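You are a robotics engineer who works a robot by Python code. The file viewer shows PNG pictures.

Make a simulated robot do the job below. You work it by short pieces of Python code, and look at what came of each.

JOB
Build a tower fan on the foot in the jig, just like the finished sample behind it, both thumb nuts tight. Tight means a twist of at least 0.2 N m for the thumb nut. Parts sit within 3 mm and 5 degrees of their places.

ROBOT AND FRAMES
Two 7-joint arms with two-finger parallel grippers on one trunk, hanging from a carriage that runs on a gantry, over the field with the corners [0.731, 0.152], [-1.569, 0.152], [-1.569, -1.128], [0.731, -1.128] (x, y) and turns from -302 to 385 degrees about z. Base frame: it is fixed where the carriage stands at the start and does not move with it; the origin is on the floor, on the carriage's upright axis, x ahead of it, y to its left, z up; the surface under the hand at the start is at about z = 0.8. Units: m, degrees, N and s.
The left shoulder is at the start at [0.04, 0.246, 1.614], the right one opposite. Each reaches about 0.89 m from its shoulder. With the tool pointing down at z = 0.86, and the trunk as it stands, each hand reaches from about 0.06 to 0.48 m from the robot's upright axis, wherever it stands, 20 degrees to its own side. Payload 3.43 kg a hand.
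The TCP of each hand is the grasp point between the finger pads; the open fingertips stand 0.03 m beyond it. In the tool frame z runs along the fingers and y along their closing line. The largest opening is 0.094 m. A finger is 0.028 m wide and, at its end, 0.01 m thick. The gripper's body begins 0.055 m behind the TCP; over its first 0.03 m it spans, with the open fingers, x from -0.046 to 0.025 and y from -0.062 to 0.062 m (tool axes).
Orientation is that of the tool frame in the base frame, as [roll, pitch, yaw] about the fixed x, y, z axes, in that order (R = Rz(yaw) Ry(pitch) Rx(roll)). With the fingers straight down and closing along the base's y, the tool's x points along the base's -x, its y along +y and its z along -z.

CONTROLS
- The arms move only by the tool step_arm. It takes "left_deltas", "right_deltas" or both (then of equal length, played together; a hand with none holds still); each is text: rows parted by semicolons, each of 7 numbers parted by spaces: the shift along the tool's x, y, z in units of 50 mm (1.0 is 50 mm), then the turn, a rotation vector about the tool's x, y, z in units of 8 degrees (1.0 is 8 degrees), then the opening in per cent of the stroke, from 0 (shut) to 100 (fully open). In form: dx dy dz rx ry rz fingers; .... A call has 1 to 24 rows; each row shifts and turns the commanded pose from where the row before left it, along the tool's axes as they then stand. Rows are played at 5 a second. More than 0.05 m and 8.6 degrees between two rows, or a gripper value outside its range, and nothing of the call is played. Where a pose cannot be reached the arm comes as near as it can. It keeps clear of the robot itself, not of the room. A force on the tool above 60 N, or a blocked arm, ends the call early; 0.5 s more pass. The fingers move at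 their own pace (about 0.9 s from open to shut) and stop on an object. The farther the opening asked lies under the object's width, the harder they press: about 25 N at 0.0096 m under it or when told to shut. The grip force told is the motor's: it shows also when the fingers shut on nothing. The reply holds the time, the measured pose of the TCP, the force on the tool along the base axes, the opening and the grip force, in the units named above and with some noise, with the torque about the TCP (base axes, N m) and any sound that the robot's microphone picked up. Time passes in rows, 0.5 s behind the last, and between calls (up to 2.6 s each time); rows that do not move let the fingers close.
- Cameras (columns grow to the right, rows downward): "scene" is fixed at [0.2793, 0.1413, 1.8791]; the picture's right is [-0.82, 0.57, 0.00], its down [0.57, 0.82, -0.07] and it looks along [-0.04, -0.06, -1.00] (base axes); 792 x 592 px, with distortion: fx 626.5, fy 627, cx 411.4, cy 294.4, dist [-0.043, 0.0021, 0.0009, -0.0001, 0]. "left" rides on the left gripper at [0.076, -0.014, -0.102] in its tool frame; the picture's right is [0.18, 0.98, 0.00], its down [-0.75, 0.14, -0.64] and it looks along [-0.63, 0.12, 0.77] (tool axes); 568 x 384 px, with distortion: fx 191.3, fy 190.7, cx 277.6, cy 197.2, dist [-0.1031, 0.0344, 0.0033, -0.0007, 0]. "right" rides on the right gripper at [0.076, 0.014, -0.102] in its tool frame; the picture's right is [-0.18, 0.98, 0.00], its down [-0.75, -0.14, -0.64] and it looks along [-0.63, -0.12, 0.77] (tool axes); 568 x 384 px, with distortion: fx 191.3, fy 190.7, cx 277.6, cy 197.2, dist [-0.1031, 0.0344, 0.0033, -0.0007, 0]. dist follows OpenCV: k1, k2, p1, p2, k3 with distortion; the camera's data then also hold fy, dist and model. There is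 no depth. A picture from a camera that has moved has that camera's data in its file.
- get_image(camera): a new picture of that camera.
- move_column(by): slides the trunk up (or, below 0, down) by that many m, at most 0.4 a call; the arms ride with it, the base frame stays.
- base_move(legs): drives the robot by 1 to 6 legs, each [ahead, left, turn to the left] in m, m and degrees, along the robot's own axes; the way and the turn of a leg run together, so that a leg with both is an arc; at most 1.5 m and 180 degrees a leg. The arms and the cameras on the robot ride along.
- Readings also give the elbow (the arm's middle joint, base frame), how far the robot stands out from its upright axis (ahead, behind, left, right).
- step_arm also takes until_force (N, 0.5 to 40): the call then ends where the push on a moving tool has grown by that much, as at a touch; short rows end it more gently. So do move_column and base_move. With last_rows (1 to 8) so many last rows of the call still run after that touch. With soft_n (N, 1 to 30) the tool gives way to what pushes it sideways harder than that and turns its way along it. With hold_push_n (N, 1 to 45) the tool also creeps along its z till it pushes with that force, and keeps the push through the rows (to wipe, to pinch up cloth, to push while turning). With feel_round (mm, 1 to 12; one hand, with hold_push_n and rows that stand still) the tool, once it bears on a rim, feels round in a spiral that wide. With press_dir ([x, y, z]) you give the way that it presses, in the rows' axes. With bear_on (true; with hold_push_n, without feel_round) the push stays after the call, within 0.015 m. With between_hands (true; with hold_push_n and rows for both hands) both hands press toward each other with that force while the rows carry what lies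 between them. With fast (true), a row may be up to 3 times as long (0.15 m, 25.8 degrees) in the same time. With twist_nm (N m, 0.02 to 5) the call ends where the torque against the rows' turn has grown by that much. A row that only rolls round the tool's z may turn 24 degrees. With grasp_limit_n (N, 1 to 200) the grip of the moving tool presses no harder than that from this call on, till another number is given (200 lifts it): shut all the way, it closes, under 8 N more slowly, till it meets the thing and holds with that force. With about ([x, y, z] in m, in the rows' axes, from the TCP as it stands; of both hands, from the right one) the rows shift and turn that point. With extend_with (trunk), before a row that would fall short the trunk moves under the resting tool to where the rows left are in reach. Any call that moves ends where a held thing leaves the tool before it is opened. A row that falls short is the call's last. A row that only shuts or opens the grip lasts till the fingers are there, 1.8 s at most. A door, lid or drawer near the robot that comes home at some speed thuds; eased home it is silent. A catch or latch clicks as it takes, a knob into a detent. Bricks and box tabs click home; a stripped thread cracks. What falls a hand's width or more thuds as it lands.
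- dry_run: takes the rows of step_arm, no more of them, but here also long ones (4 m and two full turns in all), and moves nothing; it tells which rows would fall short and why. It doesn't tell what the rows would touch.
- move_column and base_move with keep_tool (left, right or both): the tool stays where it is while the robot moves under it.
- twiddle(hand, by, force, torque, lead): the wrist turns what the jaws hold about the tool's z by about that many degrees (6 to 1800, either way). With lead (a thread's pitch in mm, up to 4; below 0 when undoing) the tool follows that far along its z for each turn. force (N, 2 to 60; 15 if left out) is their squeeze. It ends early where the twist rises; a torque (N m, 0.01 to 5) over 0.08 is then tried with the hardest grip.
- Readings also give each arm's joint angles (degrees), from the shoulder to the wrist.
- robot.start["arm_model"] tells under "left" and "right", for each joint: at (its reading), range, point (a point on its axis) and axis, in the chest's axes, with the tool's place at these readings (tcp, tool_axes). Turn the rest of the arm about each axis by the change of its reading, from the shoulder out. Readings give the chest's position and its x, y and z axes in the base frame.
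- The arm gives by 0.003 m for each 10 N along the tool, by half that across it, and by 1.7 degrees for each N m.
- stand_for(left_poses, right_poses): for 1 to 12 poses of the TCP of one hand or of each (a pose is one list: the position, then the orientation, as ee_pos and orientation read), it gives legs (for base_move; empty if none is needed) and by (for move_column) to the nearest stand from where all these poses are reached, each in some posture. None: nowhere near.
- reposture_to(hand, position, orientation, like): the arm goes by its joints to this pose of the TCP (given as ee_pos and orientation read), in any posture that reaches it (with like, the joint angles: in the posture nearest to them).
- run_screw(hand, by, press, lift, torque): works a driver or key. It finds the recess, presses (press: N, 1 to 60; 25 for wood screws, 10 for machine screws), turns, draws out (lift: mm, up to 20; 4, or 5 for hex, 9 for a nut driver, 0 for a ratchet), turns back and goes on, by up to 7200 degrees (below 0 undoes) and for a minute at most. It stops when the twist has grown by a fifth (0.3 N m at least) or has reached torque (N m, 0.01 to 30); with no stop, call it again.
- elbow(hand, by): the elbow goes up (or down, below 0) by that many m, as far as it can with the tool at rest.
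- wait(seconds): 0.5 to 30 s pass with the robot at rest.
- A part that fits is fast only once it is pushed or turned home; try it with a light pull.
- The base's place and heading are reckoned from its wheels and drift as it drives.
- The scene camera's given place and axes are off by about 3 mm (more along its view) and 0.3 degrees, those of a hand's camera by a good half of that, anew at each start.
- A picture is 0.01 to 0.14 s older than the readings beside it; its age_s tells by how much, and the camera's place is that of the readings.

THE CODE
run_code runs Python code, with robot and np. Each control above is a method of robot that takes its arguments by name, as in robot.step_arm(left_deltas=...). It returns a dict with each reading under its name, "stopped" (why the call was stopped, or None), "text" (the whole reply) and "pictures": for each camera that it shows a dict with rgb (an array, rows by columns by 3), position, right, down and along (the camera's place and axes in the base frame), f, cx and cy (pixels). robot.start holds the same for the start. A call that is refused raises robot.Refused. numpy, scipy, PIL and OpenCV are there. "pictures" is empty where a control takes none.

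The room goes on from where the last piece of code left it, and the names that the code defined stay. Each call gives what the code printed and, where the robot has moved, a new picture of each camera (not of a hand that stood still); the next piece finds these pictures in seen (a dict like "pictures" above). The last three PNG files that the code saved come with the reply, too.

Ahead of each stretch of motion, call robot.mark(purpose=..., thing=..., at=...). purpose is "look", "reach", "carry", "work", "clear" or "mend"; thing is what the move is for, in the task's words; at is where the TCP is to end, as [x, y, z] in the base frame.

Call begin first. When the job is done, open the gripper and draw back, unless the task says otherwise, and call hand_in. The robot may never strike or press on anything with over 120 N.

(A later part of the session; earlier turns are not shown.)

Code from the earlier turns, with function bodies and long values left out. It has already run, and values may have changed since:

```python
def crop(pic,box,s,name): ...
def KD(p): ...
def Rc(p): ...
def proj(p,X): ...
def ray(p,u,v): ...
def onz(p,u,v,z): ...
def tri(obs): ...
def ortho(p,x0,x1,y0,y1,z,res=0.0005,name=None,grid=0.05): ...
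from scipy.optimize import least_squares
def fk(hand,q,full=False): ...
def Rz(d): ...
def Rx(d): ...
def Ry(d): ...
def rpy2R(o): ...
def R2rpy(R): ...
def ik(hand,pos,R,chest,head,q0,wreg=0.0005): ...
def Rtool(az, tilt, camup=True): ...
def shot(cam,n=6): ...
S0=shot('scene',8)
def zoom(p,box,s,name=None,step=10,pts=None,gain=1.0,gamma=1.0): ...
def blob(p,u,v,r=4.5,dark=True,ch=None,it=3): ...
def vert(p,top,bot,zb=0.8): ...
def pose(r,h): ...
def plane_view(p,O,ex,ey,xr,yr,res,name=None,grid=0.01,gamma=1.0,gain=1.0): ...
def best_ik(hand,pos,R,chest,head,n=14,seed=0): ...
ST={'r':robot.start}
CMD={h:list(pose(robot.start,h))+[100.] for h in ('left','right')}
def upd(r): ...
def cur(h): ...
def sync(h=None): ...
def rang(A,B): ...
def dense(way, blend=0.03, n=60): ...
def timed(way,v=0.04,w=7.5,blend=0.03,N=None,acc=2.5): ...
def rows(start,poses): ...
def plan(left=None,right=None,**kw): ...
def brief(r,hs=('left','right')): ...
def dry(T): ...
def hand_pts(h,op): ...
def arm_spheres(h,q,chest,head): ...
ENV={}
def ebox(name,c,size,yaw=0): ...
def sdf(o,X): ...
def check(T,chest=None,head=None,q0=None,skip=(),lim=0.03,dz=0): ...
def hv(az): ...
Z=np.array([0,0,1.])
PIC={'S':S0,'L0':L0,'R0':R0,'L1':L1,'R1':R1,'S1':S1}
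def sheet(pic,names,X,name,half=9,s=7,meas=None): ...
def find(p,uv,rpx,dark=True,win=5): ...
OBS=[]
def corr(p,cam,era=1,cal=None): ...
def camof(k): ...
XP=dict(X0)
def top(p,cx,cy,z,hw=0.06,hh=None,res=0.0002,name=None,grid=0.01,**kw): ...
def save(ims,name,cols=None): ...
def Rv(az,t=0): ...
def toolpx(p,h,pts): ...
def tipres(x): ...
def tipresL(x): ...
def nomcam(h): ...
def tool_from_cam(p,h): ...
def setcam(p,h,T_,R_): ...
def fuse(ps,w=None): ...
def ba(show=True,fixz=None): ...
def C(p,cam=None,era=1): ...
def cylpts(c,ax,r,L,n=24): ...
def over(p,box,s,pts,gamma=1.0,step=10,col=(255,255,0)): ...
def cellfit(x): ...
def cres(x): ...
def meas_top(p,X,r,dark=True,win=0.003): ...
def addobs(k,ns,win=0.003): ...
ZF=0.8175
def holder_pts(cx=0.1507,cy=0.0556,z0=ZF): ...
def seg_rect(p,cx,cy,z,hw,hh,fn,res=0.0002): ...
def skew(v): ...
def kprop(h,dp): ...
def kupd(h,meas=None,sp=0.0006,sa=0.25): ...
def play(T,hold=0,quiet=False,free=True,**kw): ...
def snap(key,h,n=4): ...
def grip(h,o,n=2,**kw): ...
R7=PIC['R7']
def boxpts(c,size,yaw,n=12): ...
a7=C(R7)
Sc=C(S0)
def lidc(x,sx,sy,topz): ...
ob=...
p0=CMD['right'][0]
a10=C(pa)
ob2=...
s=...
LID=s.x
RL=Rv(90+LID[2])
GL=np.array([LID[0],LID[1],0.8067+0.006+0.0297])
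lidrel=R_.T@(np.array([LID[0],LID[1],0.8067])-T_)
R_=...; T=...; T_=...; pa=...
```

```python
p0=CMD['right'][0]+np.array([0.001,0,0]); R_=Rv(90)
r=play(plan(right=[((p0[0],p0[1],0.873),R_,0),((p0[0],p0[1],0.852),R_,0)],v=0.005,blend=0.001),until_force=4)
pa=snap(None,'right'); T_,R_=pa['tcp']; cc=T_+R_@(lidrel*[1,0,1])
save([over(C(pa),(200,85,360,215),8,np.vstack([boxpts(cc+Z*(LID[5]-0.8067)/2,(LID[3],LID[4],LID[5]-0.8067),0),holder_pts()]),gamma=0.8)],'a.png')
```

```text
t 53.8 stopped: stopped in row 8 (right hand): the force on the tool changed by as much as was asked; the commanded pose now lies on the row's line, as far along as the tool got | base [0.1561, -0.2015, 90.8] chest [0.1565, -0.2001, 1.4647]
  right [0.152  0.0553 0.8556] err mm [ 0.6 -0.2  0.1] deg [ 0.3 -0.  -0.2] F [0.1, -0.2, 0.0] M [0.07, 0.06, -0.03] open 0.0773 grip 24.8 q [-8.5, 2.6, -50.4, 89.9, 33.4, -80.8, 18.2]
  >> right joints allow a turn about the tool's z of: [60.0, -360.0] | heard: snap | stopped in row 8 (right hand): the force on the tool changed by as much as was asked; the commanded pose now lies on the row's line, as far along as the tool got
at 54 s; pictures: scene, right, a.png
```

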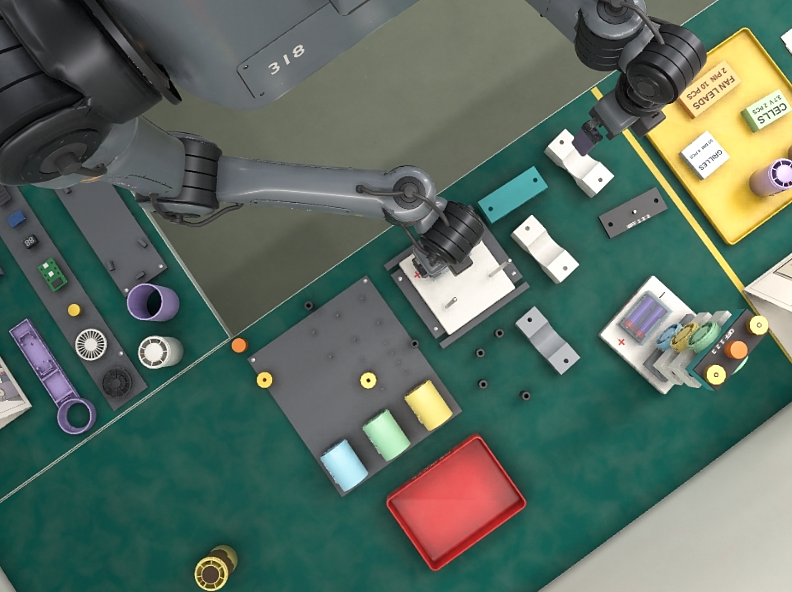

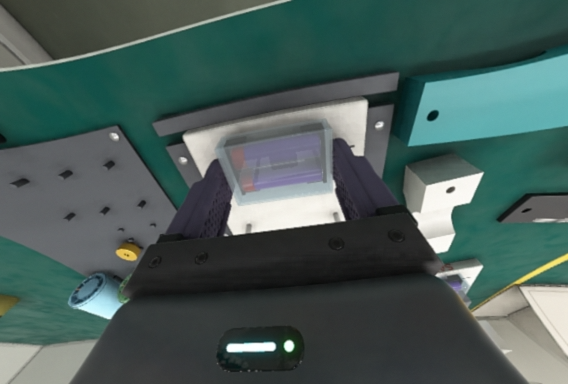

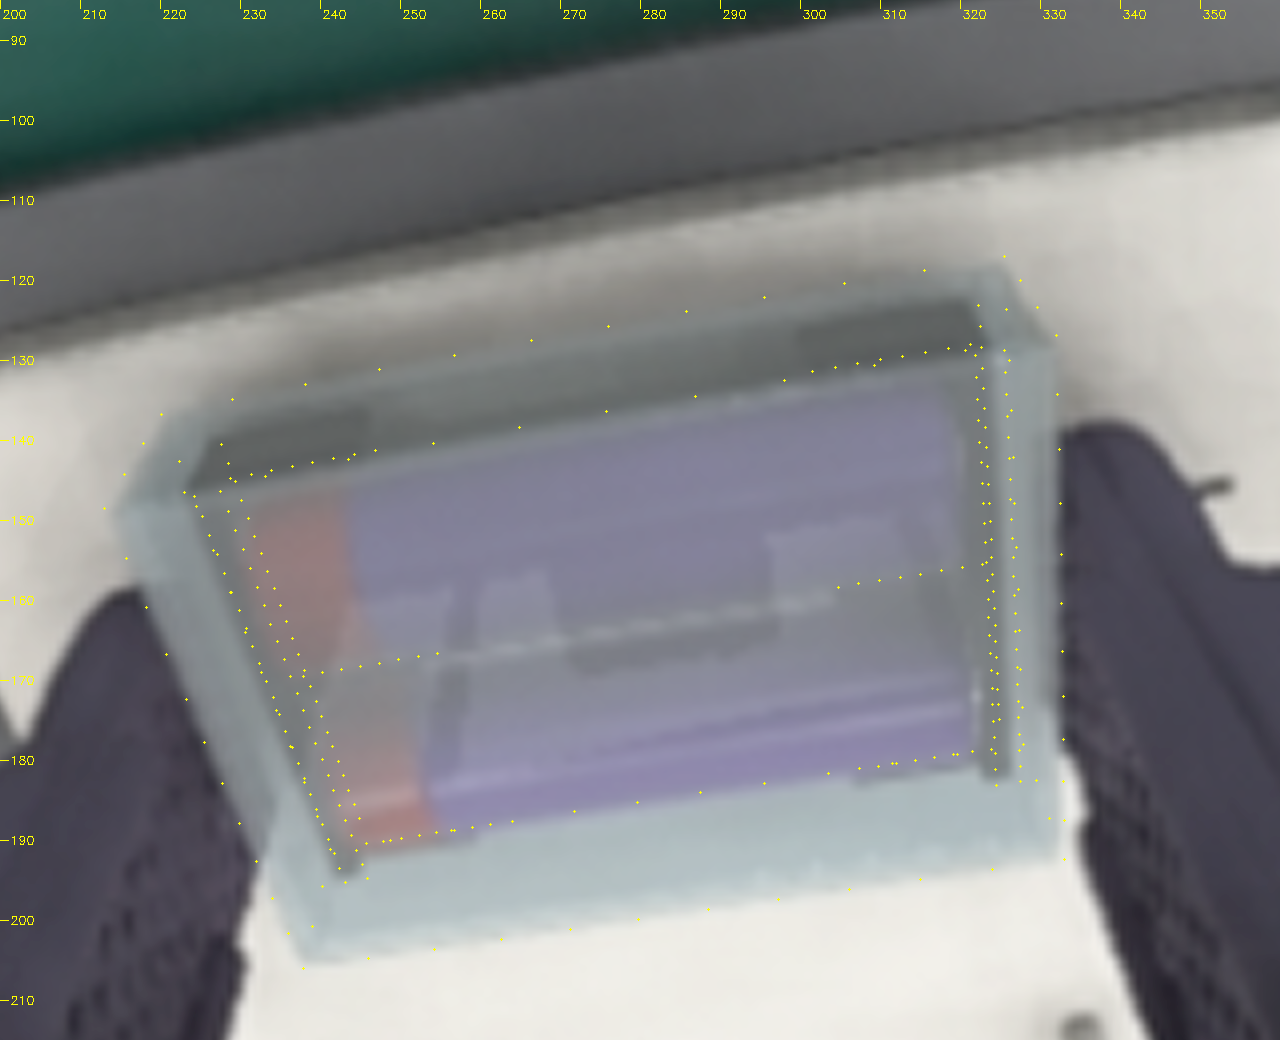

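```python
robot.mark(purpose='work',thing='battery lid',at=(CMD['right'][0]-Z*0.002).tolist())
p0=CMD['right'][0].copy()
play({'right':[(p0-Z*0.001,Rv(90),0),(p0-Z*0.002,Rv(90),0),(p0-Z*0.002,Rv(90),0)]},free=False)
robot.mark(purpose='clear',thing='battery lid',at=p0.tolist())
play({'right':[(p0,Rv(90),96)]*2},free=False)
for k in ('grey0','grey1','whiteB0','whiteB1','whiteA0','whiteA1'): print(k,XP[k])
gc=(XP['grey0']+XP['grey1'])/2; azg=np.degrees(np.arctan2(*(XP['grey1']-XP['grey0'])[[1,0]])); print(gc,azg)
ZT=0.8007
ebox('grey',(gc[0],gc[1],ZT+.011),(.118,.042,.022),azg); ebox('holder',(0.151,0.0555,ZF+.0105),(.079,.054,.021)); ENV.pop('lid',None)
for i in range(6): ebox('sp%d'%i,XP['sp%d'%i]-Z*0.012,(.015,.015,.024))
RGL=Rv(azg,8); GG=gc-hv(azg)*0.008; GG[2]=ZT+0.002+0.0297*np.cos(np.radians(8))+0.014*np.sin(np.radians(8))
HC=np.array([0.125,0.235,0.95])  # saddle bottom centre at the pass
HL=HC-hv(0)*0.008+Z*(GG[2]-ZT); HR=HC+hv(0)*(0.046+0.0113-0.002)+Z*(0.0025+0.031)
T=plan(left=[((0.0,0.22,0.97),RGL,70),(GG+Z*0.09,RGL,62),(GG+Z*0.03,RGL,62),(GG,RGL,62),(GG+Z*0.05,RGL,45),(HL+np.array([-0.01,0.015,-0.02]),Rv(40,8),45),(HL,Rv(0,8),45)],
       right=[(p0+np.array([0.0,-0.015,0.06]),None,90),((0.29,0.04,0.97),Rv(125,15),70),(HR+np.array([0.10,-0.02,0.03]),Rv(180,45),62),(HR+np.array([0.03,0,0.0]),Rv(180,45),62),(HR,Rv(180,45),62)],blend=0.03)
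q=check(T,skip=('grey',)); dry(T)
k=int(np.ceil(len(T['left'])/24)); print(robot.dry_run(**{h+'_deltas':'; '.join(rows(CMD[h],t[::-1][::k][::-1])) for h,t in T.items()})['text'])
from scipy.spatial import cKDTree
A_=np.vstack([v@Rv(0,8).T+HL for v in hand_pts('left',45).values()]); B_=np.vstack([v@Rv(180,45).T+HR for v in hand_pts('right',62).values()]); print('hand gap',cKDTree(A_).query(B_)[0].min())
```

```text
t 54.5 stopped: None | base [0.1561, -0.2015, 90.8] chest [0.1564, -0.1999, 1.4648]
  right [0.152  0.0553 0.8556] err mm [ 0.6 -0.2  2.1] deg [ 0.3 -0.  -0.2] F [0.0, 0.0, 5.4] M [0.07, 0.01, 0.0] open 0.0773 grip 24.7 q [-8.6, 2.6, -50.3, 89.9, 33.4, -80.7, 18.1]
  >> right joints allow a turn about the tool's z of: [60.0, -360.0]
t 55.4 stopped: None | base [0.1561, -0.2015, 90.8] chest [0.1564, -0.2, 1.4647]
  right [0.1518 0.0548 0.8555] err mm [ 0.4 -0.7 -0. ] deg [ 0.3 -0.  -0.2] F [0.1, 0.3, 0.0] M [0.0, 0.01, -0.03] open 0.0903 grip 0.0 q [-8.7, 2.7, -50.3, 90.0, 33.4, -80.7, 18.1]
  >> right joints allow a turn about the tool's z of: [60.0, -360.0]
grey0 [0.095  0.2284 0.8205]
grey1 [0.0855 0.3198 0.8205]
whiteB0 [0.0097 0.101  0.8347]
whiteB1 [-0.0024  0.1921  0.8347]
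whiteA0 [-0.1264  0.0148  0.8347]
whiteA1 [-0.1414  0.1055  0.8347]
[0.0902 0.2741 0.8205] 95.91488318861656
left 26 rows, ik err mm 0.0 q end [6, -15, -6, 90, -42, -99, -41] near: ['j5-rodL -5mm@10', 'cam-rodL 7mm@8', 'fore-rodL 9mm@10', 'finger-table 25mm@10']
right 26 rows, ik err mm 5.6 q end [18, 16, -25, 82, -75, -25, 11] near: ['finger-holder 5mm@0', 'finger-jig 16mm@0', 'j6-rodR 24mm@0']
left 26 rows; dry: every row is in reach
right 26 rows; dry: every row is in reach
every row is in reach
hand gap 0.016519938665416605
at 55 s; pictures: scene, right
```

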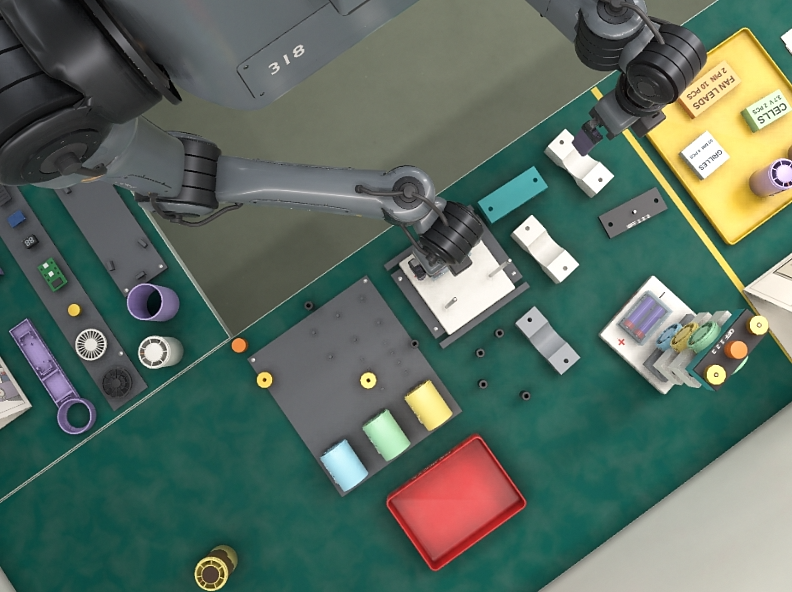

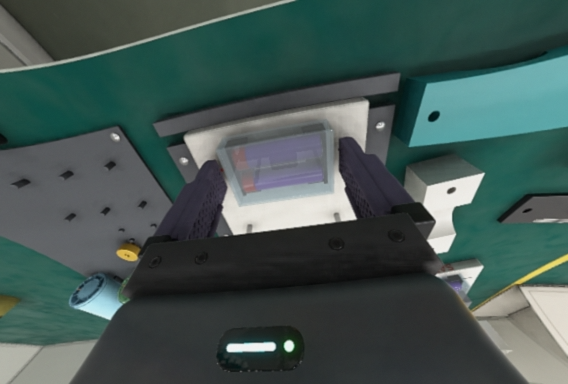

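```python
for n in ('sp0','sp4','sp5','teal0','panel0','nut0','nut1','ps0','js0'): print(n,XP[n])
for t,off in ((0,0),(0,-0.006),(0,0.01),(-5,0),(-8,-0.008)):
    RGL=Rv(azg,t); GG=gc+hv(azg)*off; GG[2]=ZT+0.002+0.0297*np.cos(np.radians(t))+0.014*abs(np.sin(np.radians(t)))
    T=plan(left=[((-0.01,0.22,0.97),RGL,70),(GG+Z*0.09,RGL,62),(GG,RGL,62)])
    print(t,off); q=check(T,skip=('grey',),lim=0.05)['left']
    HL=HC+hv(0)*off+Z*(GG[2]-ZT)
    A_=np.vstack([v@Rv(0,t).T+HL for v in hand_pts('left',45).values()]); print('hand gap',cKDTree(A_).query(B_)[0].min())
```

```text
sp0 [0.1502 0.2168 0.8264]
sp4 [0.2766 0.1487 0.831 ]
sp5 [ 0.3849 -0.007   0.8264]
teal0 [0.0386 0.0371 0.8248]
panel0 [-0.1198  0.1775  0.8071]
nut0 [0.3754 0.1539 0.8195]
nut1 [0.5173 0.0522 0.8195]
ps0 [0.2831 0.0123 0.8056]
js0 [0.2326 0.0444 0.8101]
0 0
left 13 rows, ik err mm 0.0 q end [16, -8, -21, 56, 6, -74, 22] near: ['finger-table 0mm@12', 'j5-rodL 18mm@12', 'fore-rodL 19mm@12', 'cam-rodL 32mm@8', 'finger-sp0 41mm@12', 'finger-sp3 44mm@12', 'finger-samplefoot 46mm@12']
hand gap 0.010426365901764928
0 -0.006
left 13 rows, ik err mm 0.0 q end [15, -8, -22, 57, 6, -74, 22] near: ['finger-table 0mm@12', 'j5-rodL 13mm@12', 'fore-rodL 15mm@12', 'cam-rodL 28mm@9', 'finger-sp0 35mm@12', 'finger-sp3 47mm@12', 'finger-whiteB 49mm@12']
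hand gap 0.01633881040501386
0 0.01
left 13 rows, ik err mm 0.0 q end [18, -9, -20, 53, 6, -73, 22] near: ['finger-table 0mm@12', 'fore-rodL 25mm@12', 'j5-rodL 27mm@11', 'finger-samplefoot 37mm@12', 'cam-rodL 38mm@8', 'finger-sp3 39mm@12', 'body-samplefoot 50mm@12']
hand gap 0.002227795628339531
-5 0
left 13 rows, ik err mm 0.0 q end [19, -10, -18, 51, 5, -77, 20] near: ['finger-table 0mm@12', 'fore-rodL 28mm@12', 'j5-rodL 32mm@11', 'finger-sp0 39mm@11', 'finger-sp3 44mm@12', 'cam-rodL 44mm@9', 'finger-samplefoot 45mm@12']
hand gap 0.005810352260401521
-8 -0.008
left 13 rows, ik err mm 0.0 q end [20, -11, -16, 50, 5, -79, 19] near: ['finger-table 0mm@12', 'fore-rodL 28mm@12', 'finger-sp0 30mm@12', 'j5-rodL 33mm@11', 'cam-rodL 44mm@9', 'finger-whiteB 47mm@12', 'finger-sp3 49mm@12']
hand gap 0.009592740810823935
at 55 s; pictures: none, as the robot has not moved
```

```python
ebox('table',(0.2,0.285,ZT-0.05),(2,0.65,0.1)); ebox('plate',(0.4,0.146,ZT+0.0025),(.25,.284,.005))
RGL=Rv(azg); GG=gc-hv(azg)*0.003; GG[2]=ZT+0.002+0.0297
HC=np.array([0.125,0.24,0.95]); RH=Rv(180,45)
HL=HC-hv(0)*0.003+Z*(GG[2]-ZT); HR=HC+hv(0)*(0.046+0.0113)+Z*(0.002+0.031)
T=plan(left=[((-0.02,0.22,0.98),RGL,75),(GG+Z*0.10,RGL,62),(GG+Z*0.045,RGL,62)],
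       right=[(p0+np.array([0.0,-0.018,0.06]),None,96),((0.30,0.03,0.975),Rv(125,15),75),((0.31,0.17,0.985),Rv(165,38),62),(HR+np.array([0.075,0,0.0]),RH,62)],blend=0.04)
q=check(T); dry(T)
```

```text
left 17 rows, ik err mm 0.0 q end [13, -7, -23, 68, 7, -83, 22] near: ['j5-rodL 20mm@16', 'finger-grey 26mm@16']
right 17 rows, ik err mm 3.0 q end [16, 21, -16, 81, -82, -22, 8] near: ['finger-holder 5mm@0', 'finger-jig 19mm@0', 'j6-rodR 26mm@0']
left 17 rows; dry: left hand would fall short: row 3, 4, 5, 6, 7, 8 (row 3: the arm would meet the robot's body; short by 0.02 m and 0.0 degrees; another posture of the arm reaches the last pose; with extend_with the robot looks for a place from which the rows are in reach)
right 17 rows; dry: every row is in reach
at 55 s; pictures: scene
```

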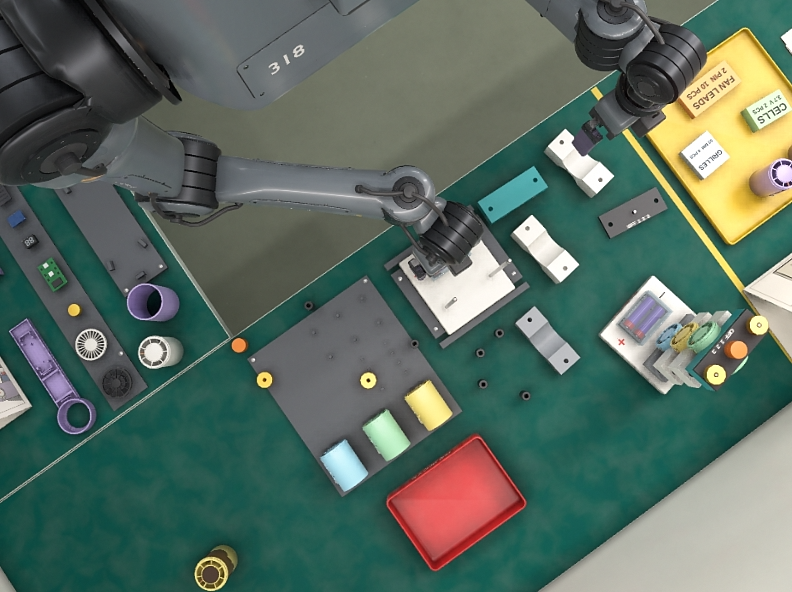

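```python
RW=[(p0+np.array([0.0,-0.018,0.06]),None,96),((0.30,0.03,0.975),Rv(125,15),75),((0.31,0.17,0.985),Rv(165,38),62),(HR+np.array([0.075,0,0.0]),RH,62)]
for via in ([(-0.12,0.17,0.97),(0.02,0.25,0.95)],[(-0.10,0.15,0.95),(0.02,0.25,0.94)],[(-0.13,0.2,0.98),(0.02,0.25,0.95)]):
    T=plan(left=[(via[0],Rv(92),90),(via[1],RGL,75),(GG+Z*0.10,RGL,62),(GG+Z*0.045,RGL,62)],right=RW,blend=0.04)
    print(via); check({'left':T['left']}); dry({'left':T['left']})
print(robot.dry_run(left_deltas='; '.join(rows(CMD['left'],T['left']))).keys())
```

```text
[(-0.12, 0.17, 0.97), (0.02, 0.25, 0.95)]
left 17 rows, ik err mm 0.0 q end [13, -7, -23, 68, 10, -82, 19] near: ['j5-rodL 18mm@16', 'finger-grey 26mm@16']
left 17 rows; dry: every row is in reach
[(-0.1, 0.15, 0.95), (0.02, 0.25, 0.94)]
left 17 rows, ik err mm 0.0 q end [13, -7, -23, 68, 10, -82, 19] near: ['j5-rodL 18mm@16', 'finger-grey 26mm@16']
left 17 rows; dry: every row is in reach
[(-0.13, 0.2, 0.98), (0.02, 0.25, 0.95)]
left 17 rows, ik err mm 0.0 q end [13, -7, -23, 68, 10, -82, 19] near: ['j5-rodL 17mm@16', 'finger-grey 26mm@16']
left 17 rows; dry: left hand would fall short: row 2, 3, 4, 5, 6, 15 (row 2: the arm would meet the robot's body; short by 0.014 m and 0.0 degrees; another posture of the arm reaches the last pose; with extend_with the robot looks for a place from which the rows are in reach)
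dict_keys(['stopped', 'text', 'left hand would fall short', 'pictures'])
at 55 s; pictures: scene
```

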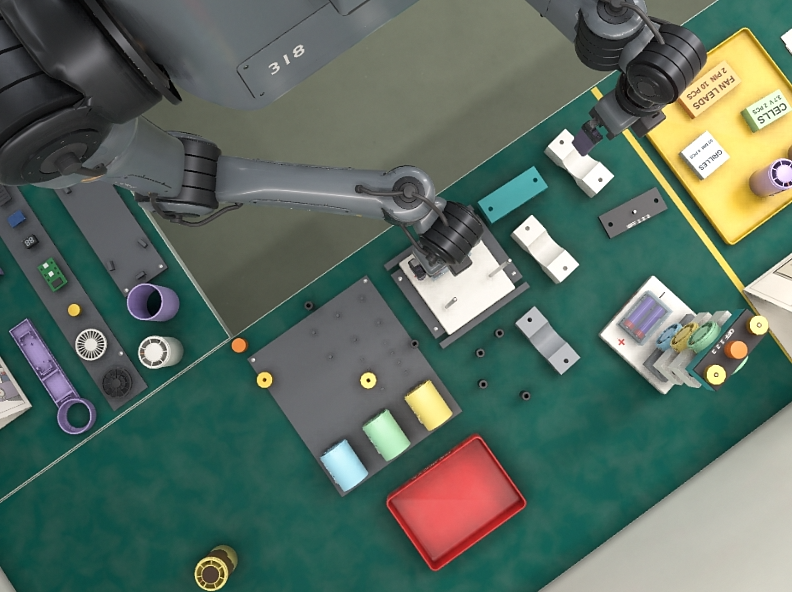

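```python
T=plan(left=[((-0.10,0.15,0.95),Rv(92),90),((0.02,0.25,0.945),RGL,75),(GG+Z*0.11,RGL,62),(GG+Z*0.075,RGL,62)],right=RW,blend=0.04)
txt=robot.dry_run(**{h+'_deltas':'; '.join(rows(CMD[h],t)) for h,t in T.items()})['text']; print(txt)
if 'every row' in txt:
    robot.mark(purpose='reach',thing='grey saddle',at=GG.tolist())
    play(T)
    pa=snap('L3','left'); pb=snap('R13','right'); S5=shot('scene',4)
    check({'left':[tuple(CMD['left']),(GG+Z*0.04,RGL,62),(GG,RGL,62)]},skip=('grey',),lim=0.05)
    zoom(pa,(130,20,480,250),4,'a.png',step=20); zoom(pb,(0,0,568,300),2.5,'b.png',step=20)
```

```text
every row is in reach
t 60.7 stopped: None | base [0.1561, -0.2015, 90.8] chest [0.1564, -0.2004, 1.4662]
  left [0.0914 0.2703 0.9074] err mm [ 0.9 -0.8  0. ] deg [ 0.07  0.31 -0.01] F [0.5, 0.2, 0.4] M [0.01, 0.0, 0.01] open 0.0589 grip 0.1 q [12.6, -6.0, -24.4, 73.7, 10.0, -87.6, 20.3]
  right [0.2575 0.2394 0.9835] err mm [ 0.2 -0.6  0.5] deg [-0.14 -0.    0.14] F [-0.4, -1.3, 0.6] M [0.03, 0.0, -0.04] open 0.0589 grip 0.0 q [21.0, 29.7, -31.1, 83.7, -72.3, -11.1, 13.0]
  >> left joints allow a turn about the tool's z of: [350.0, -50.0] | right joints allow a turn about the tool's z of: [160.0, -200.0]
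left 3 rows, ik err mm 0.0 q end [16, -9, -21, 56, 8, -74, 20] near: ['finger-table 2mm@2', 'j5-rodL 14mm@2', 'fore-rodL 15mm@2', 'cam-rodL 31mm@0', 'finger-sp0 38mm@2', 'finger-sp3 45mm@2', 'finger-samplefoot 48mm@2']
at 61 s; pictures: scene, right, left, a.png, b.png
```

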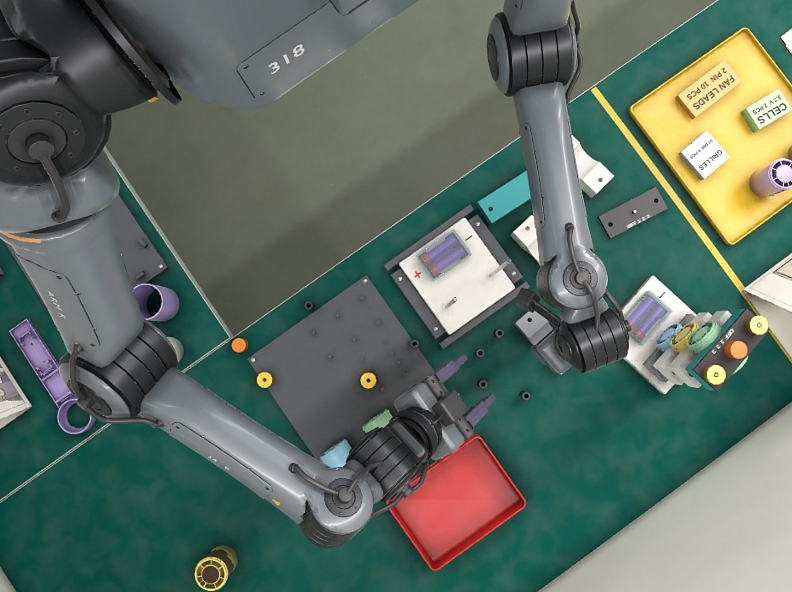

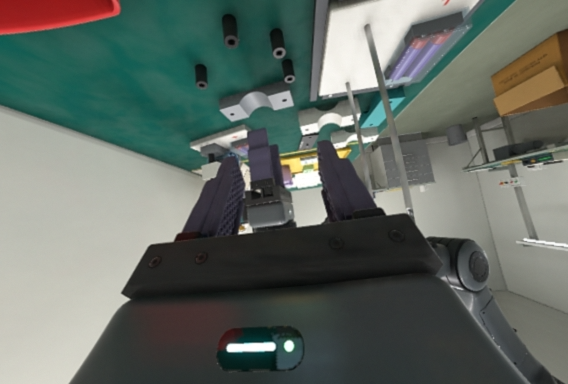

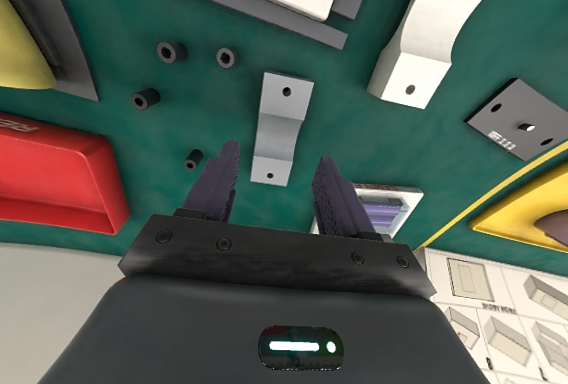

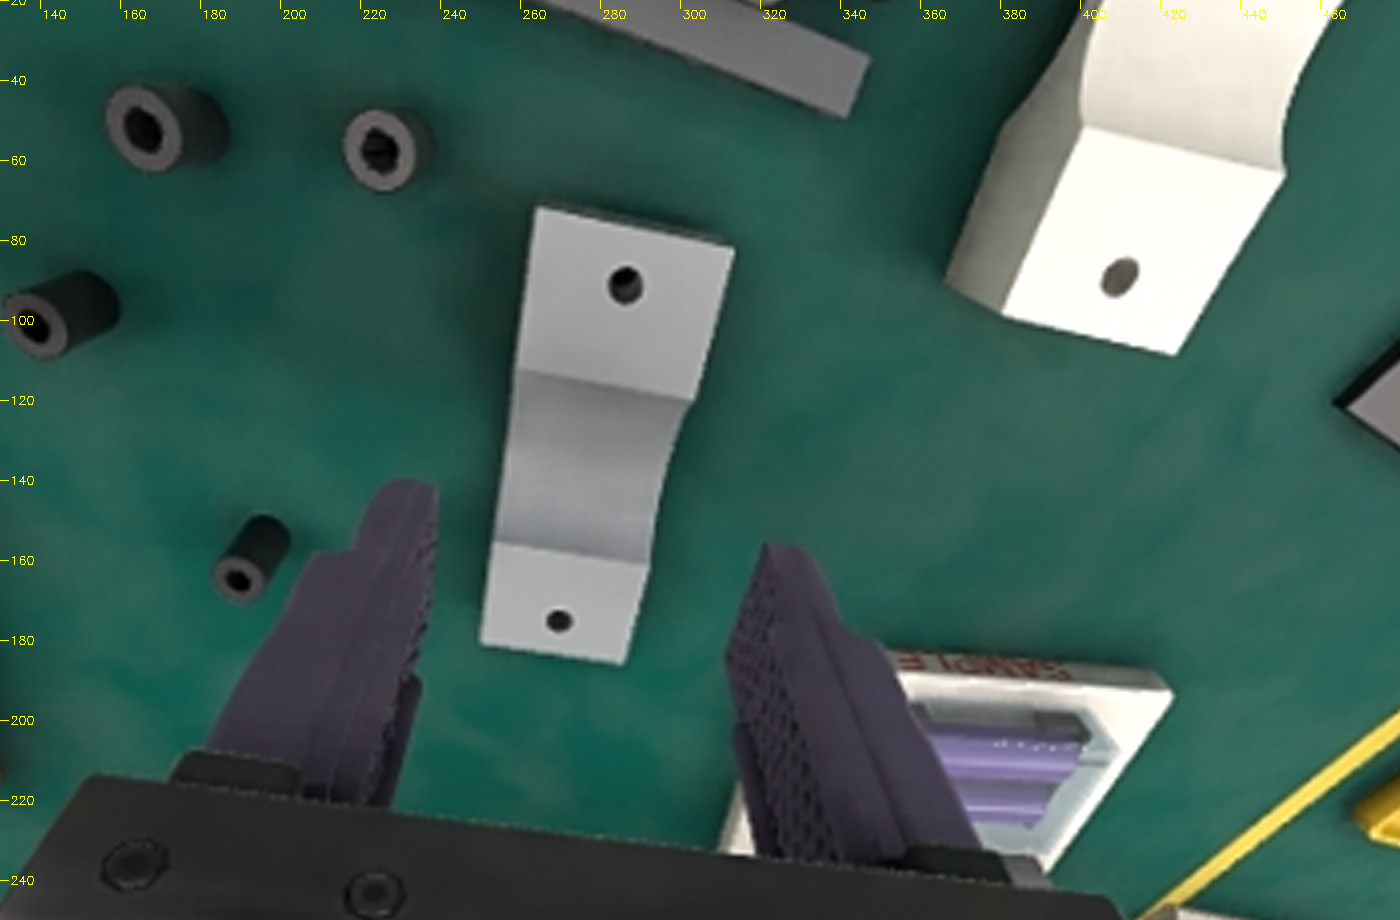

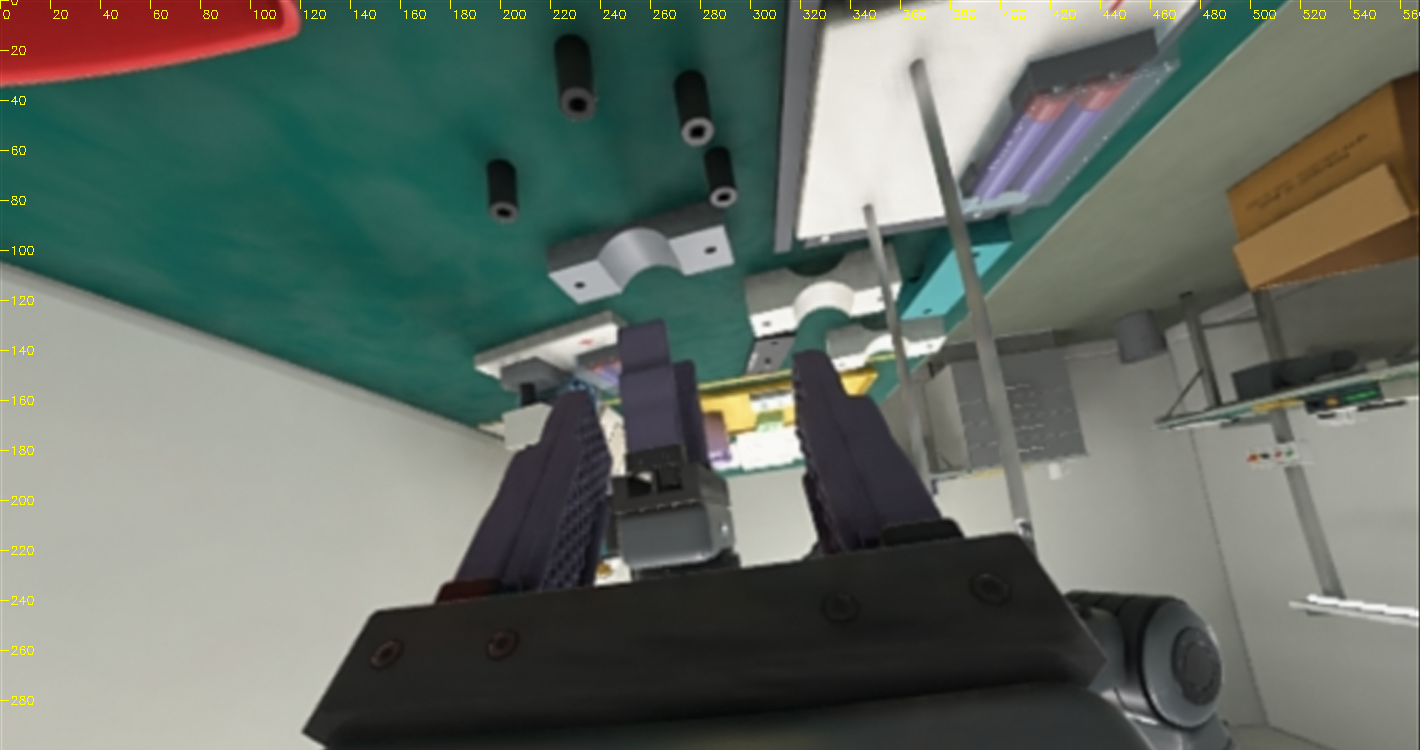

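```python
tl=addobs('L3','grey0 grey1 sp0 sp1 sp2 sp3 whiteB1 panel0'.split())+addobs('R13','grey0 grey1 sp0 sp1 sp2 sp3'.split())+addobs('R8','js0 js2 ps0 teal0 whiteB0 whiteB1'.split())+addobs('R12','js0 js2 ps0 teal0 teal1 whiteB0 panel0'.split())+addobs('R10','nut1'.split())
save(tl,'a.png',11)
ba(2)
L3=PIC['L3']; R13=PIC['R13']; gc=(XP['grey0']+XP['grey1'])/2; azg=np.degrees(np.arctan2(*(XP['grey1']-XP['grey0'])[[1,0]])); print(gc,azg)
save([plane_view(C(L3),gc,hv(azg),hv(azg+90),(-0.07,0.07),(-0.03,0.03),0.0002),plane_view(C(R13),gc*[1,1,0]+Z*0.8-hv(azg+90)*0.021,hv(azg),Z,(-0.07,0.07),(-0.01,0.05),0.0002,gamma=0.7),
      zoom(R13,(355,175,425,235),8,gamma=0.8),zoom(PIC['L1'],(70,135,110,165),14)],'b.png',2)
```

```text
scene [ 1.   0.   2.9 -4.6 -0.8 -3.9] +- [1.9 2.2 1.1 2.  1.8 1.7]
left [-0.4  0.7  3.2  0.9 -1.2 -1.3] +- [0.3 0.6 0.6 1.6 1.3 1.2]
right [-0.3  1.   3.7 -0.7  0.  -0.5] +- [0.3 0.5 0.6 1.4 1.3 1. ]
drift [ 0.1  0.7 -0.8] +- [0.9 0.7 1.5]
spacing 0.09199 tip [0.0132 0.0294 0.0012] cost 33.0 n 118
S rms 0.08 [] 
S1 rms 0.24 [] 
L1 rms 0.07 [] [-0.  -0.1  0.2  0.3  0.3 -0.4]
R1 rms 0.08 [] [-0.1 -0.5  0.1 -1.8  0.1  0.7]
L0 rms 0.09 [] [ 0.  -0.1  0.2 -0.1  0.5  0.4]
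R0 rms 0.10 [] [-0.   0.1  0.  -0.1 -0.6 -0.2]
R2 rms 0.10 [] [ 0.1  0.  -0.   0.4 -0.4  0.6]
R3 rms 0.11 [] [ 0.1  0.1  0.   0.1  0.1 -0.4]
L2 rms 0.05 [] [ 0.  -0.1 -0.1  0.  -0.3 -0.3]
R4 rms 0.31 [] [ 0.3  0.  -0.1  0.4  0.2 -0.3]
L3 rms 0.09 [] [ 0.1  0.1 -0.2 -0.1 -0.6 -0.1]
R13 rms 0.08 [] [-0.2  0.1 -0.2  0.1 -0.2 -0.4]
R8 rms 0.37 [('whiteB1', [0.8, -0.2])] [ 0.   0.1  0.4  0.6 -0.4 -0.1]
R12 rms 0.15 [] [-0.3  0.6 -0.5  0.4  0.2 -0.5]
R10 rms 0.04 [] [ 0.  -0.2  0.  -0.3 -0.  -0. ]
grey0 [0.0954 0.2284 0.8198] [0.3 0.3 0.8]
grey1 [0.086  0.32   0.8198] [0.4 0.4 0.8]
js0 [0.2331 0.0444 0.8096] [0.3 0.3 0.7]
js1 [0.2332 0.1492 0.8096] [0.3 0.4 0.7]
js2 [0.0686 0.0444 0.8096] [0.3 0.4 0.7]
js3 [0.0688 0.1492 0.8096] [0.4 0.4 0.7]
nut0 [0.3759 0.1539 0.8189] [0.4 0.4 1. ]
nut1 [0.5179 0.0522 0.8189] [0.5 0.5 1.3]
panel0 [-0.1196  0.1776  0.8062] [0.4 0.4 0.8]
panel1 [-0.2107  0.1902  0.8062] [0.5 0.5 0.8]
ps0 [0.2836 0.0124 0.8054] [0.4 0.4 0.9]
ps1 [0.5171 0.0119 0.8054] [0.6 0.6 0.9]
sp0 [0.1506 0.2168 0.8258] [0.3 0.3 0.7]
sp1 [0.1963 0.2253 0.8259] [0.3 0.3 0.7]
sp2 [0.2228 0.2701 0.8259] [0.3 0.3 0.7]
sp3 [0.1756 0.3274 0.8259] [0.4 0.4 0.7]
sp4 [0.2771 0.1487 0.8305] [0.3 0.3 0.9]
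sp5 [ 0.3855 -0.0071  0.8259] [0.4 0.4 0.7]
teal0 [0.0389 0.037  0.8243] [0.3 0.3 0.7]
teal1 [-0.0531  0.0406  0.8243] [0.3 0.4 0.7]
whiteA0 [-0.1261  0.0147  0.8342] [0.5 0.5 0.7]
whiteA1 [-0.1412  0.1054  0.8342] [0.4 0.4 0.7]
whiteB0 [0.01   0.1009 0.8342] [0.3 0.3 0.7]
whiteB1 [-0.0018  0.1921  0.8342] [0.3 0.4 0.7]
[0.0907 0.2742 0.8198] 95.86789883789065
at 61 s; pictures: a.png, b.png
```

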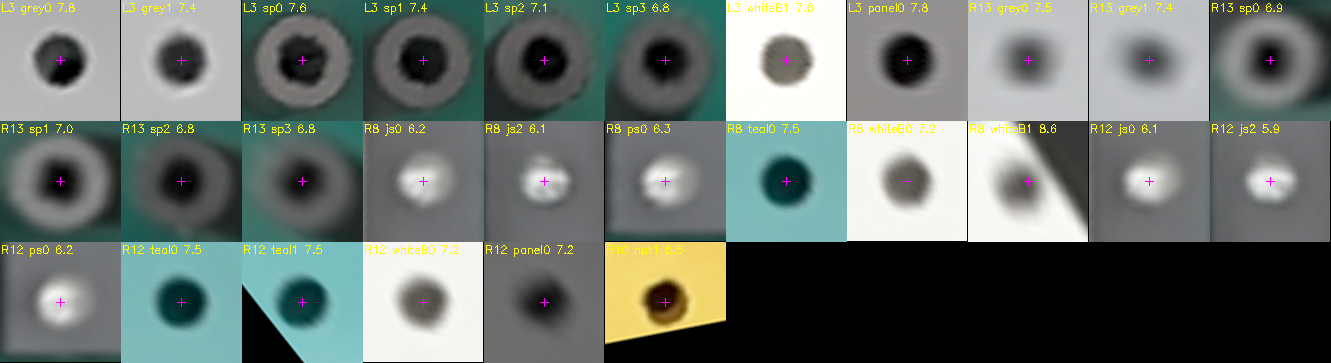

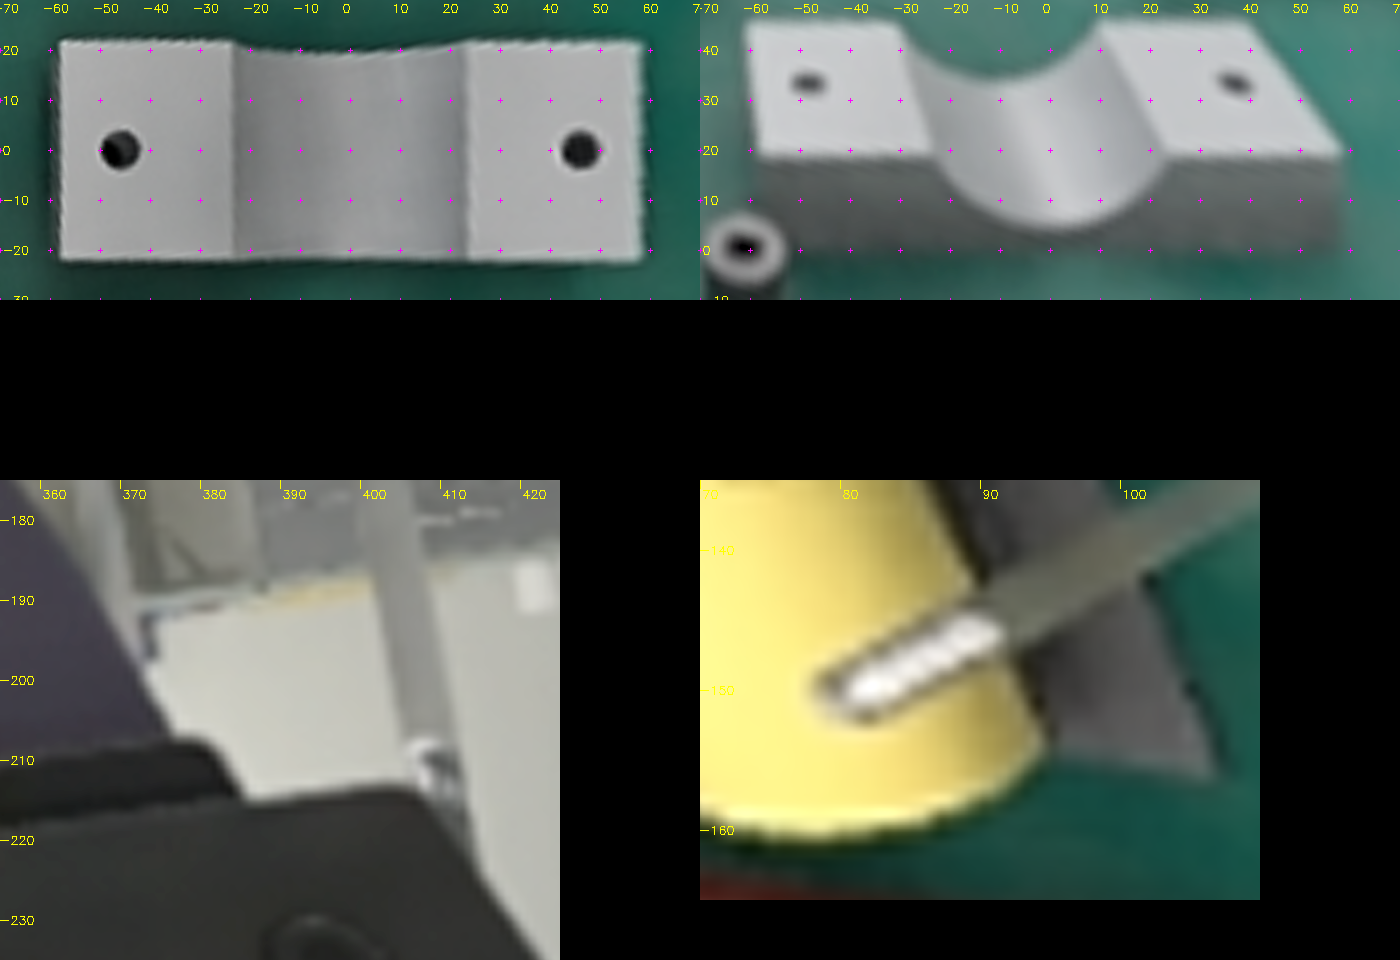

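```python
OBS[:]=[o for o in OBS if (o[0],o[1])!=('R8','whiteB1')]
ZT=0.800; ebox('table',(0.2,0.285,ZT-0.05),(2,0.65,0.1)); ebox('plate',(0.4,0.146,ZT+0.0025),(.25,.284,.005))
for t,off in ((0,-0.016),(-4,-0.016),(-7,-0.018),(-10,-0.02)):
    RGL=Rv(azg,t); GG=gc+hv(azg)*(off-0.0297*np.sin(np.radians(t))); GG[2]=ZT+0.0015+0.0297*np.cos(np.radians(t))+0.014*abs(np.sin(np.radians(t)))
    T=plan(left=[(GG+Z*0.04,RGL,62),(GG,RGL,62)],v=0.02)
    print(t,off); q=check(T,skip=('grey','table'),lim=0.04)['left']
    for hc in ((0.125,0.24,0.95),(0.115,0.24,0.915)):
        HC=np.array(hc); HL=HC+hv(0)*((GG-gc)@hv(azg))+Z*(GG[2]-ZT); HR=HC+hv(0)*(0.046+0.0113)+Z*(0.002+0.031)
        A_=np.vstack([v@Rv(0,t).T+HL for v in hand_pts('left',45).values()]); B_=np.vstack([v@RH.T+HR for v in hand_pts('right',62).values()])
        T2=plan(left=[(GG+Z*0.04,RGL,62),(GG,RGL,62),(GG+Z*0.05,RGL,45),(HL+np.array([-0.01,0.025,-0.015]),Rv(40,t),45),(HL,Rv(0,t),45)],right=[(HR+hv(0)*0.05,RH,62),(HR,RH,62)],blend=[0.01,0.0,0.02,0.02])
        print('   gap %.1f'%(cKDTree(A_).query(B_)[0].min()*1000),robot.dry_run(left_deltas='; '.join(rows(CMD['left'],T2['left'])))['text'],robot.dry_run(right_deltas='; '.join(rows(CMD['right'],T2['right'])))['text']); check({'left':T2['left']},skip=('grey','table'))
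```

```text
0 -0.016
left 6 rows, ik err mm 0.0 q end [14, -8, -22, 59, 8, -74, 20] near: ['j5-rodL 2mm@4', 'fore-rodL 7mm@5', 'cam-rodL 19mm@3', 'finger-sp0 25mm@5']
   gap 28.3 every row is in reach every row is in reach
left 18 rows, ik err mm 0.0 q end [9, -9, -16, 88, -35, -101, -39] near: ['j5-rodL 2mm@2', 'fore-rodL 7mm@2', 'cam-rodL 19mm@3', 'finger-sp0 26mm@2']
   gap 28.3 every row is in reach every row is in reach
left 18 rows, ik err mm 0.0 q end [9, -6, -17, 83, -38, -95, -36] near: ['j5-rodL 2mm@2', 'fore-rodL 7mm@2', 'cam-rodL 19mm@3', 'finger-sp0 26mm@2']
-4 -0.016
left 6 rows, ik err mm 0.0 q end [16, -10, -19, 55, 7, -77, 19] near: ['j5-rodL 15mm@4', 'fore-rodL 16mm@5', 'finger-sp0 26mm@3', 'cam-rodL 29mm@3']
   gap 22.9 every row is in reach every row is in reach
left 18 rows, ik err mm 0.0 q end [11, -8, -20, 87, -34, -103, -36] near: ['j5-rodL 15mm@2', 'fore-rodL 17mm@2', 'finger-sp0 26mm@2', 'cam-rodL 29mm@3']
   gap 22.9 every row is in reach every row is in reach
left 18 rows, ik err mm 0.0 q end [11, -5, -21, 82, -36, -97, -34] near: ['j5-rodL 15mm@2', 'fore-rodL 17mm@2', 'finger-sp0 26mm@2', 'cam-rodL 29mm@3']
-7 -0.018
left 6 rows, ik err mm 0.0 q end [18, -11, -17, 52, 7, -79, 19] near: ['fore-rodL 22mm@5', 'j5-rodL 23mm@4', 'finger-sp0 24mm@3', 'cam-rodL 32mm@0']
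   gap 19.2 every row is in reach every row is in reach
left 18 rows, ik err mm 0.0 q end [12, -7, -23, 86, -34, -104, -34] near: ['fore-rodL 22mm@2', 'j5-rodL 23mm@2', 'finger-sp0 24mm@2']
   gap 19.2 every row is in reach every row is in reach
left 18 rows, ik err mm 0.0 q end [13, -4, -24, 81, -35, -98, -32] near: ['fore-rodL 22mm@2', 'j5-rodL 23mm@2', 'finger-sp0 24mm@2']
-10 -0.02
left 6 rows, ik err mm 0.0 q end [20, -11, -16, 49, 6, -80, 18] near: ['finger-sp0 22mm@3', 'fore-rodL 26mm@5', 'j5-rodL 29mm@0', 'cam-rodL 33mm@0']
   gap 15.7 every row is in reach every row is in reach
left 18 rows, ik err mm 0.0 q end [13, -6, -25, 84, -34, -106, -32] near: ['finger-sp0 22mm@2', 'fore-rodL 29mm@2', 'j5-rodL 29mm@0']
   gap 15.7 every row is in reach every row is in reach
left 18 rows, ik err mm 0.0 q end [14, -3, -27, 80, -35, -100, -30] near: ['finger-sp0 22mm@2', 'fore-rodL 29mm@2', 'j5-rodL 29mm@0']
at 61 s; pictures: scene
```

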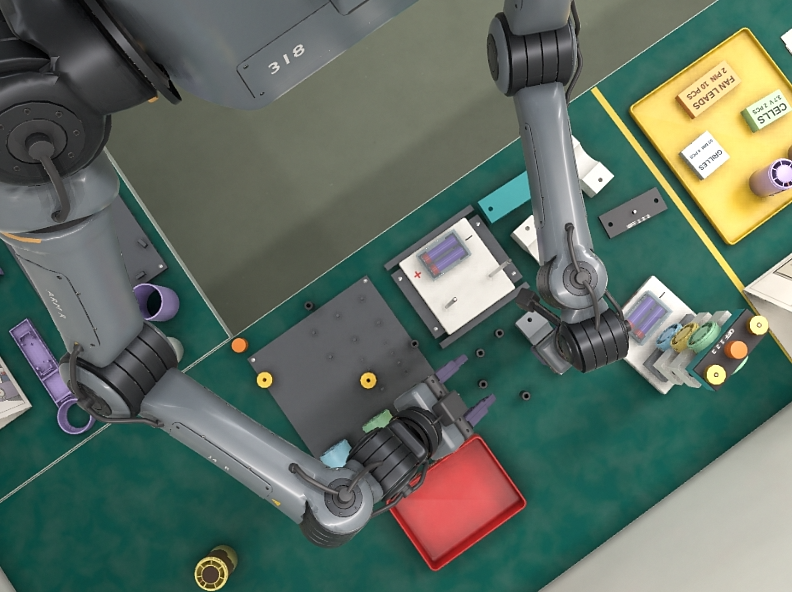

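```python
t,off=-7,-0.018; RGL=Rv(azg,t); GG=gc+hv(azg)*(off-0.0297*np.sin(np.radians(t))); GG[2]=ZT+0.0015+0.0297*np.cos(np.radians(t))+0.014*abs(np.sin(np.radians(t)))
robot.mark(purpose='reach',thing='grey saddle',at=GG.tolist())
play(plan(left=[(GG+Z*0.04,RGL,60),(GG+Z*0.012,RGL,60)],v=0.025,blend=0.015))
r=play(plan(left=[(GG,RGL,60)],v=0.006),until_force=4)
grip('left',0,2)
pa=snap('L4','left'); T_,R_=pa['tcp']
HELD={'o':R_.T@(gc*[1,1,0]+Z*ZT-T_),'R':R_.T@Rz(azg)}; print(HELD)
def saddle_pts(o,R,hgt):
    P=boxpts((0,0,hgt/2),(.116,.044,hgt),0,n=20); th=np.linspace(0,2*np.pi,12,endpoint=False)
    P=np.vstack([P]+[np.c_[sx*.046+.0038*np.cos(th),.0038*np.sin(th),np.full(12,z)] for sx in(-1,1) for z in (hgt,)])
    return o+P@R.T
save([over(C(pa),(200,60,360,230),6,saddle_pts(T_+R_@HELD['o'],R_@HELD['R'],0.02))],'a.png')
```

```text
t 62.3 stopped: None | base [0.1561, -0.2015, 90.8] chest [0.1565, -0.2003, 1.4662]
  left [0.0911 0.2595 0.8457] err mm [-1.  -0.4  1. ] deg [ 0.03 -0.3   0.07] F [0.0, 0.5, -0.5] M [0.01, -0.04, 0.04] open 0.056 grip 0.1 q [16.4, -10.2, -17.8, 56.8, 7.3, -81.7, 18.1]
  >> left joints allow a turn about the tool's z of: [340.0, 0.0]
t 63.6 stopped: None | base [0.1561, -0.2015, 90.8] chest [0.1565, -0.2003, 1.4663]
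  left [0.0921 0.2599 0.8317] err mm [-0.  0. -1.] deg [ 0.02 -0.2   0.06] F [0.3, 0.1, 0.0] M [-0.01, -0.01, 0.0] open 0.056 grip 0.0 q [17.8, -9.9, -17.4, 52.8, 3.1, -79.0, 21.9]
  >> left joints allow a turn about the tool's z of: [340.0, 0.0]
t 64.9 stopped: None | base [0.1561, -0.2015, 90.8] chest [0.1565, -0.2003, 1.4663]
  left [0.0919 0.2597 0.8319] err mm [-0.2 -0.2 -0.5] deg [ 0.04 -0.28  0.06] F [-1.4, -0.2, 0.0] M [0.0, 0.01, -0.01] open 0.0438 grip 24.8 q [17.7, -9.9, -17.4, 53.0, 3.1, -79.0, 21.8]
  >> left_mean force: [0.06, 0.38, 0.68] | right_mean force: [-0.18, -0.03, 0.12] | left joints allow a turn about the tool's z of: [340.0, 0.0]
{'o': array([-0.0183, -0.    ,  0.0303]), 'R': array([[-0.9925, -0.0003,  0.122 ],
       [-0.0007,  1.    , -0.0037],
       [-0.122 , -0.0037, -0.9925]])}
at 65 s; pictures: scene, left, a.png
```

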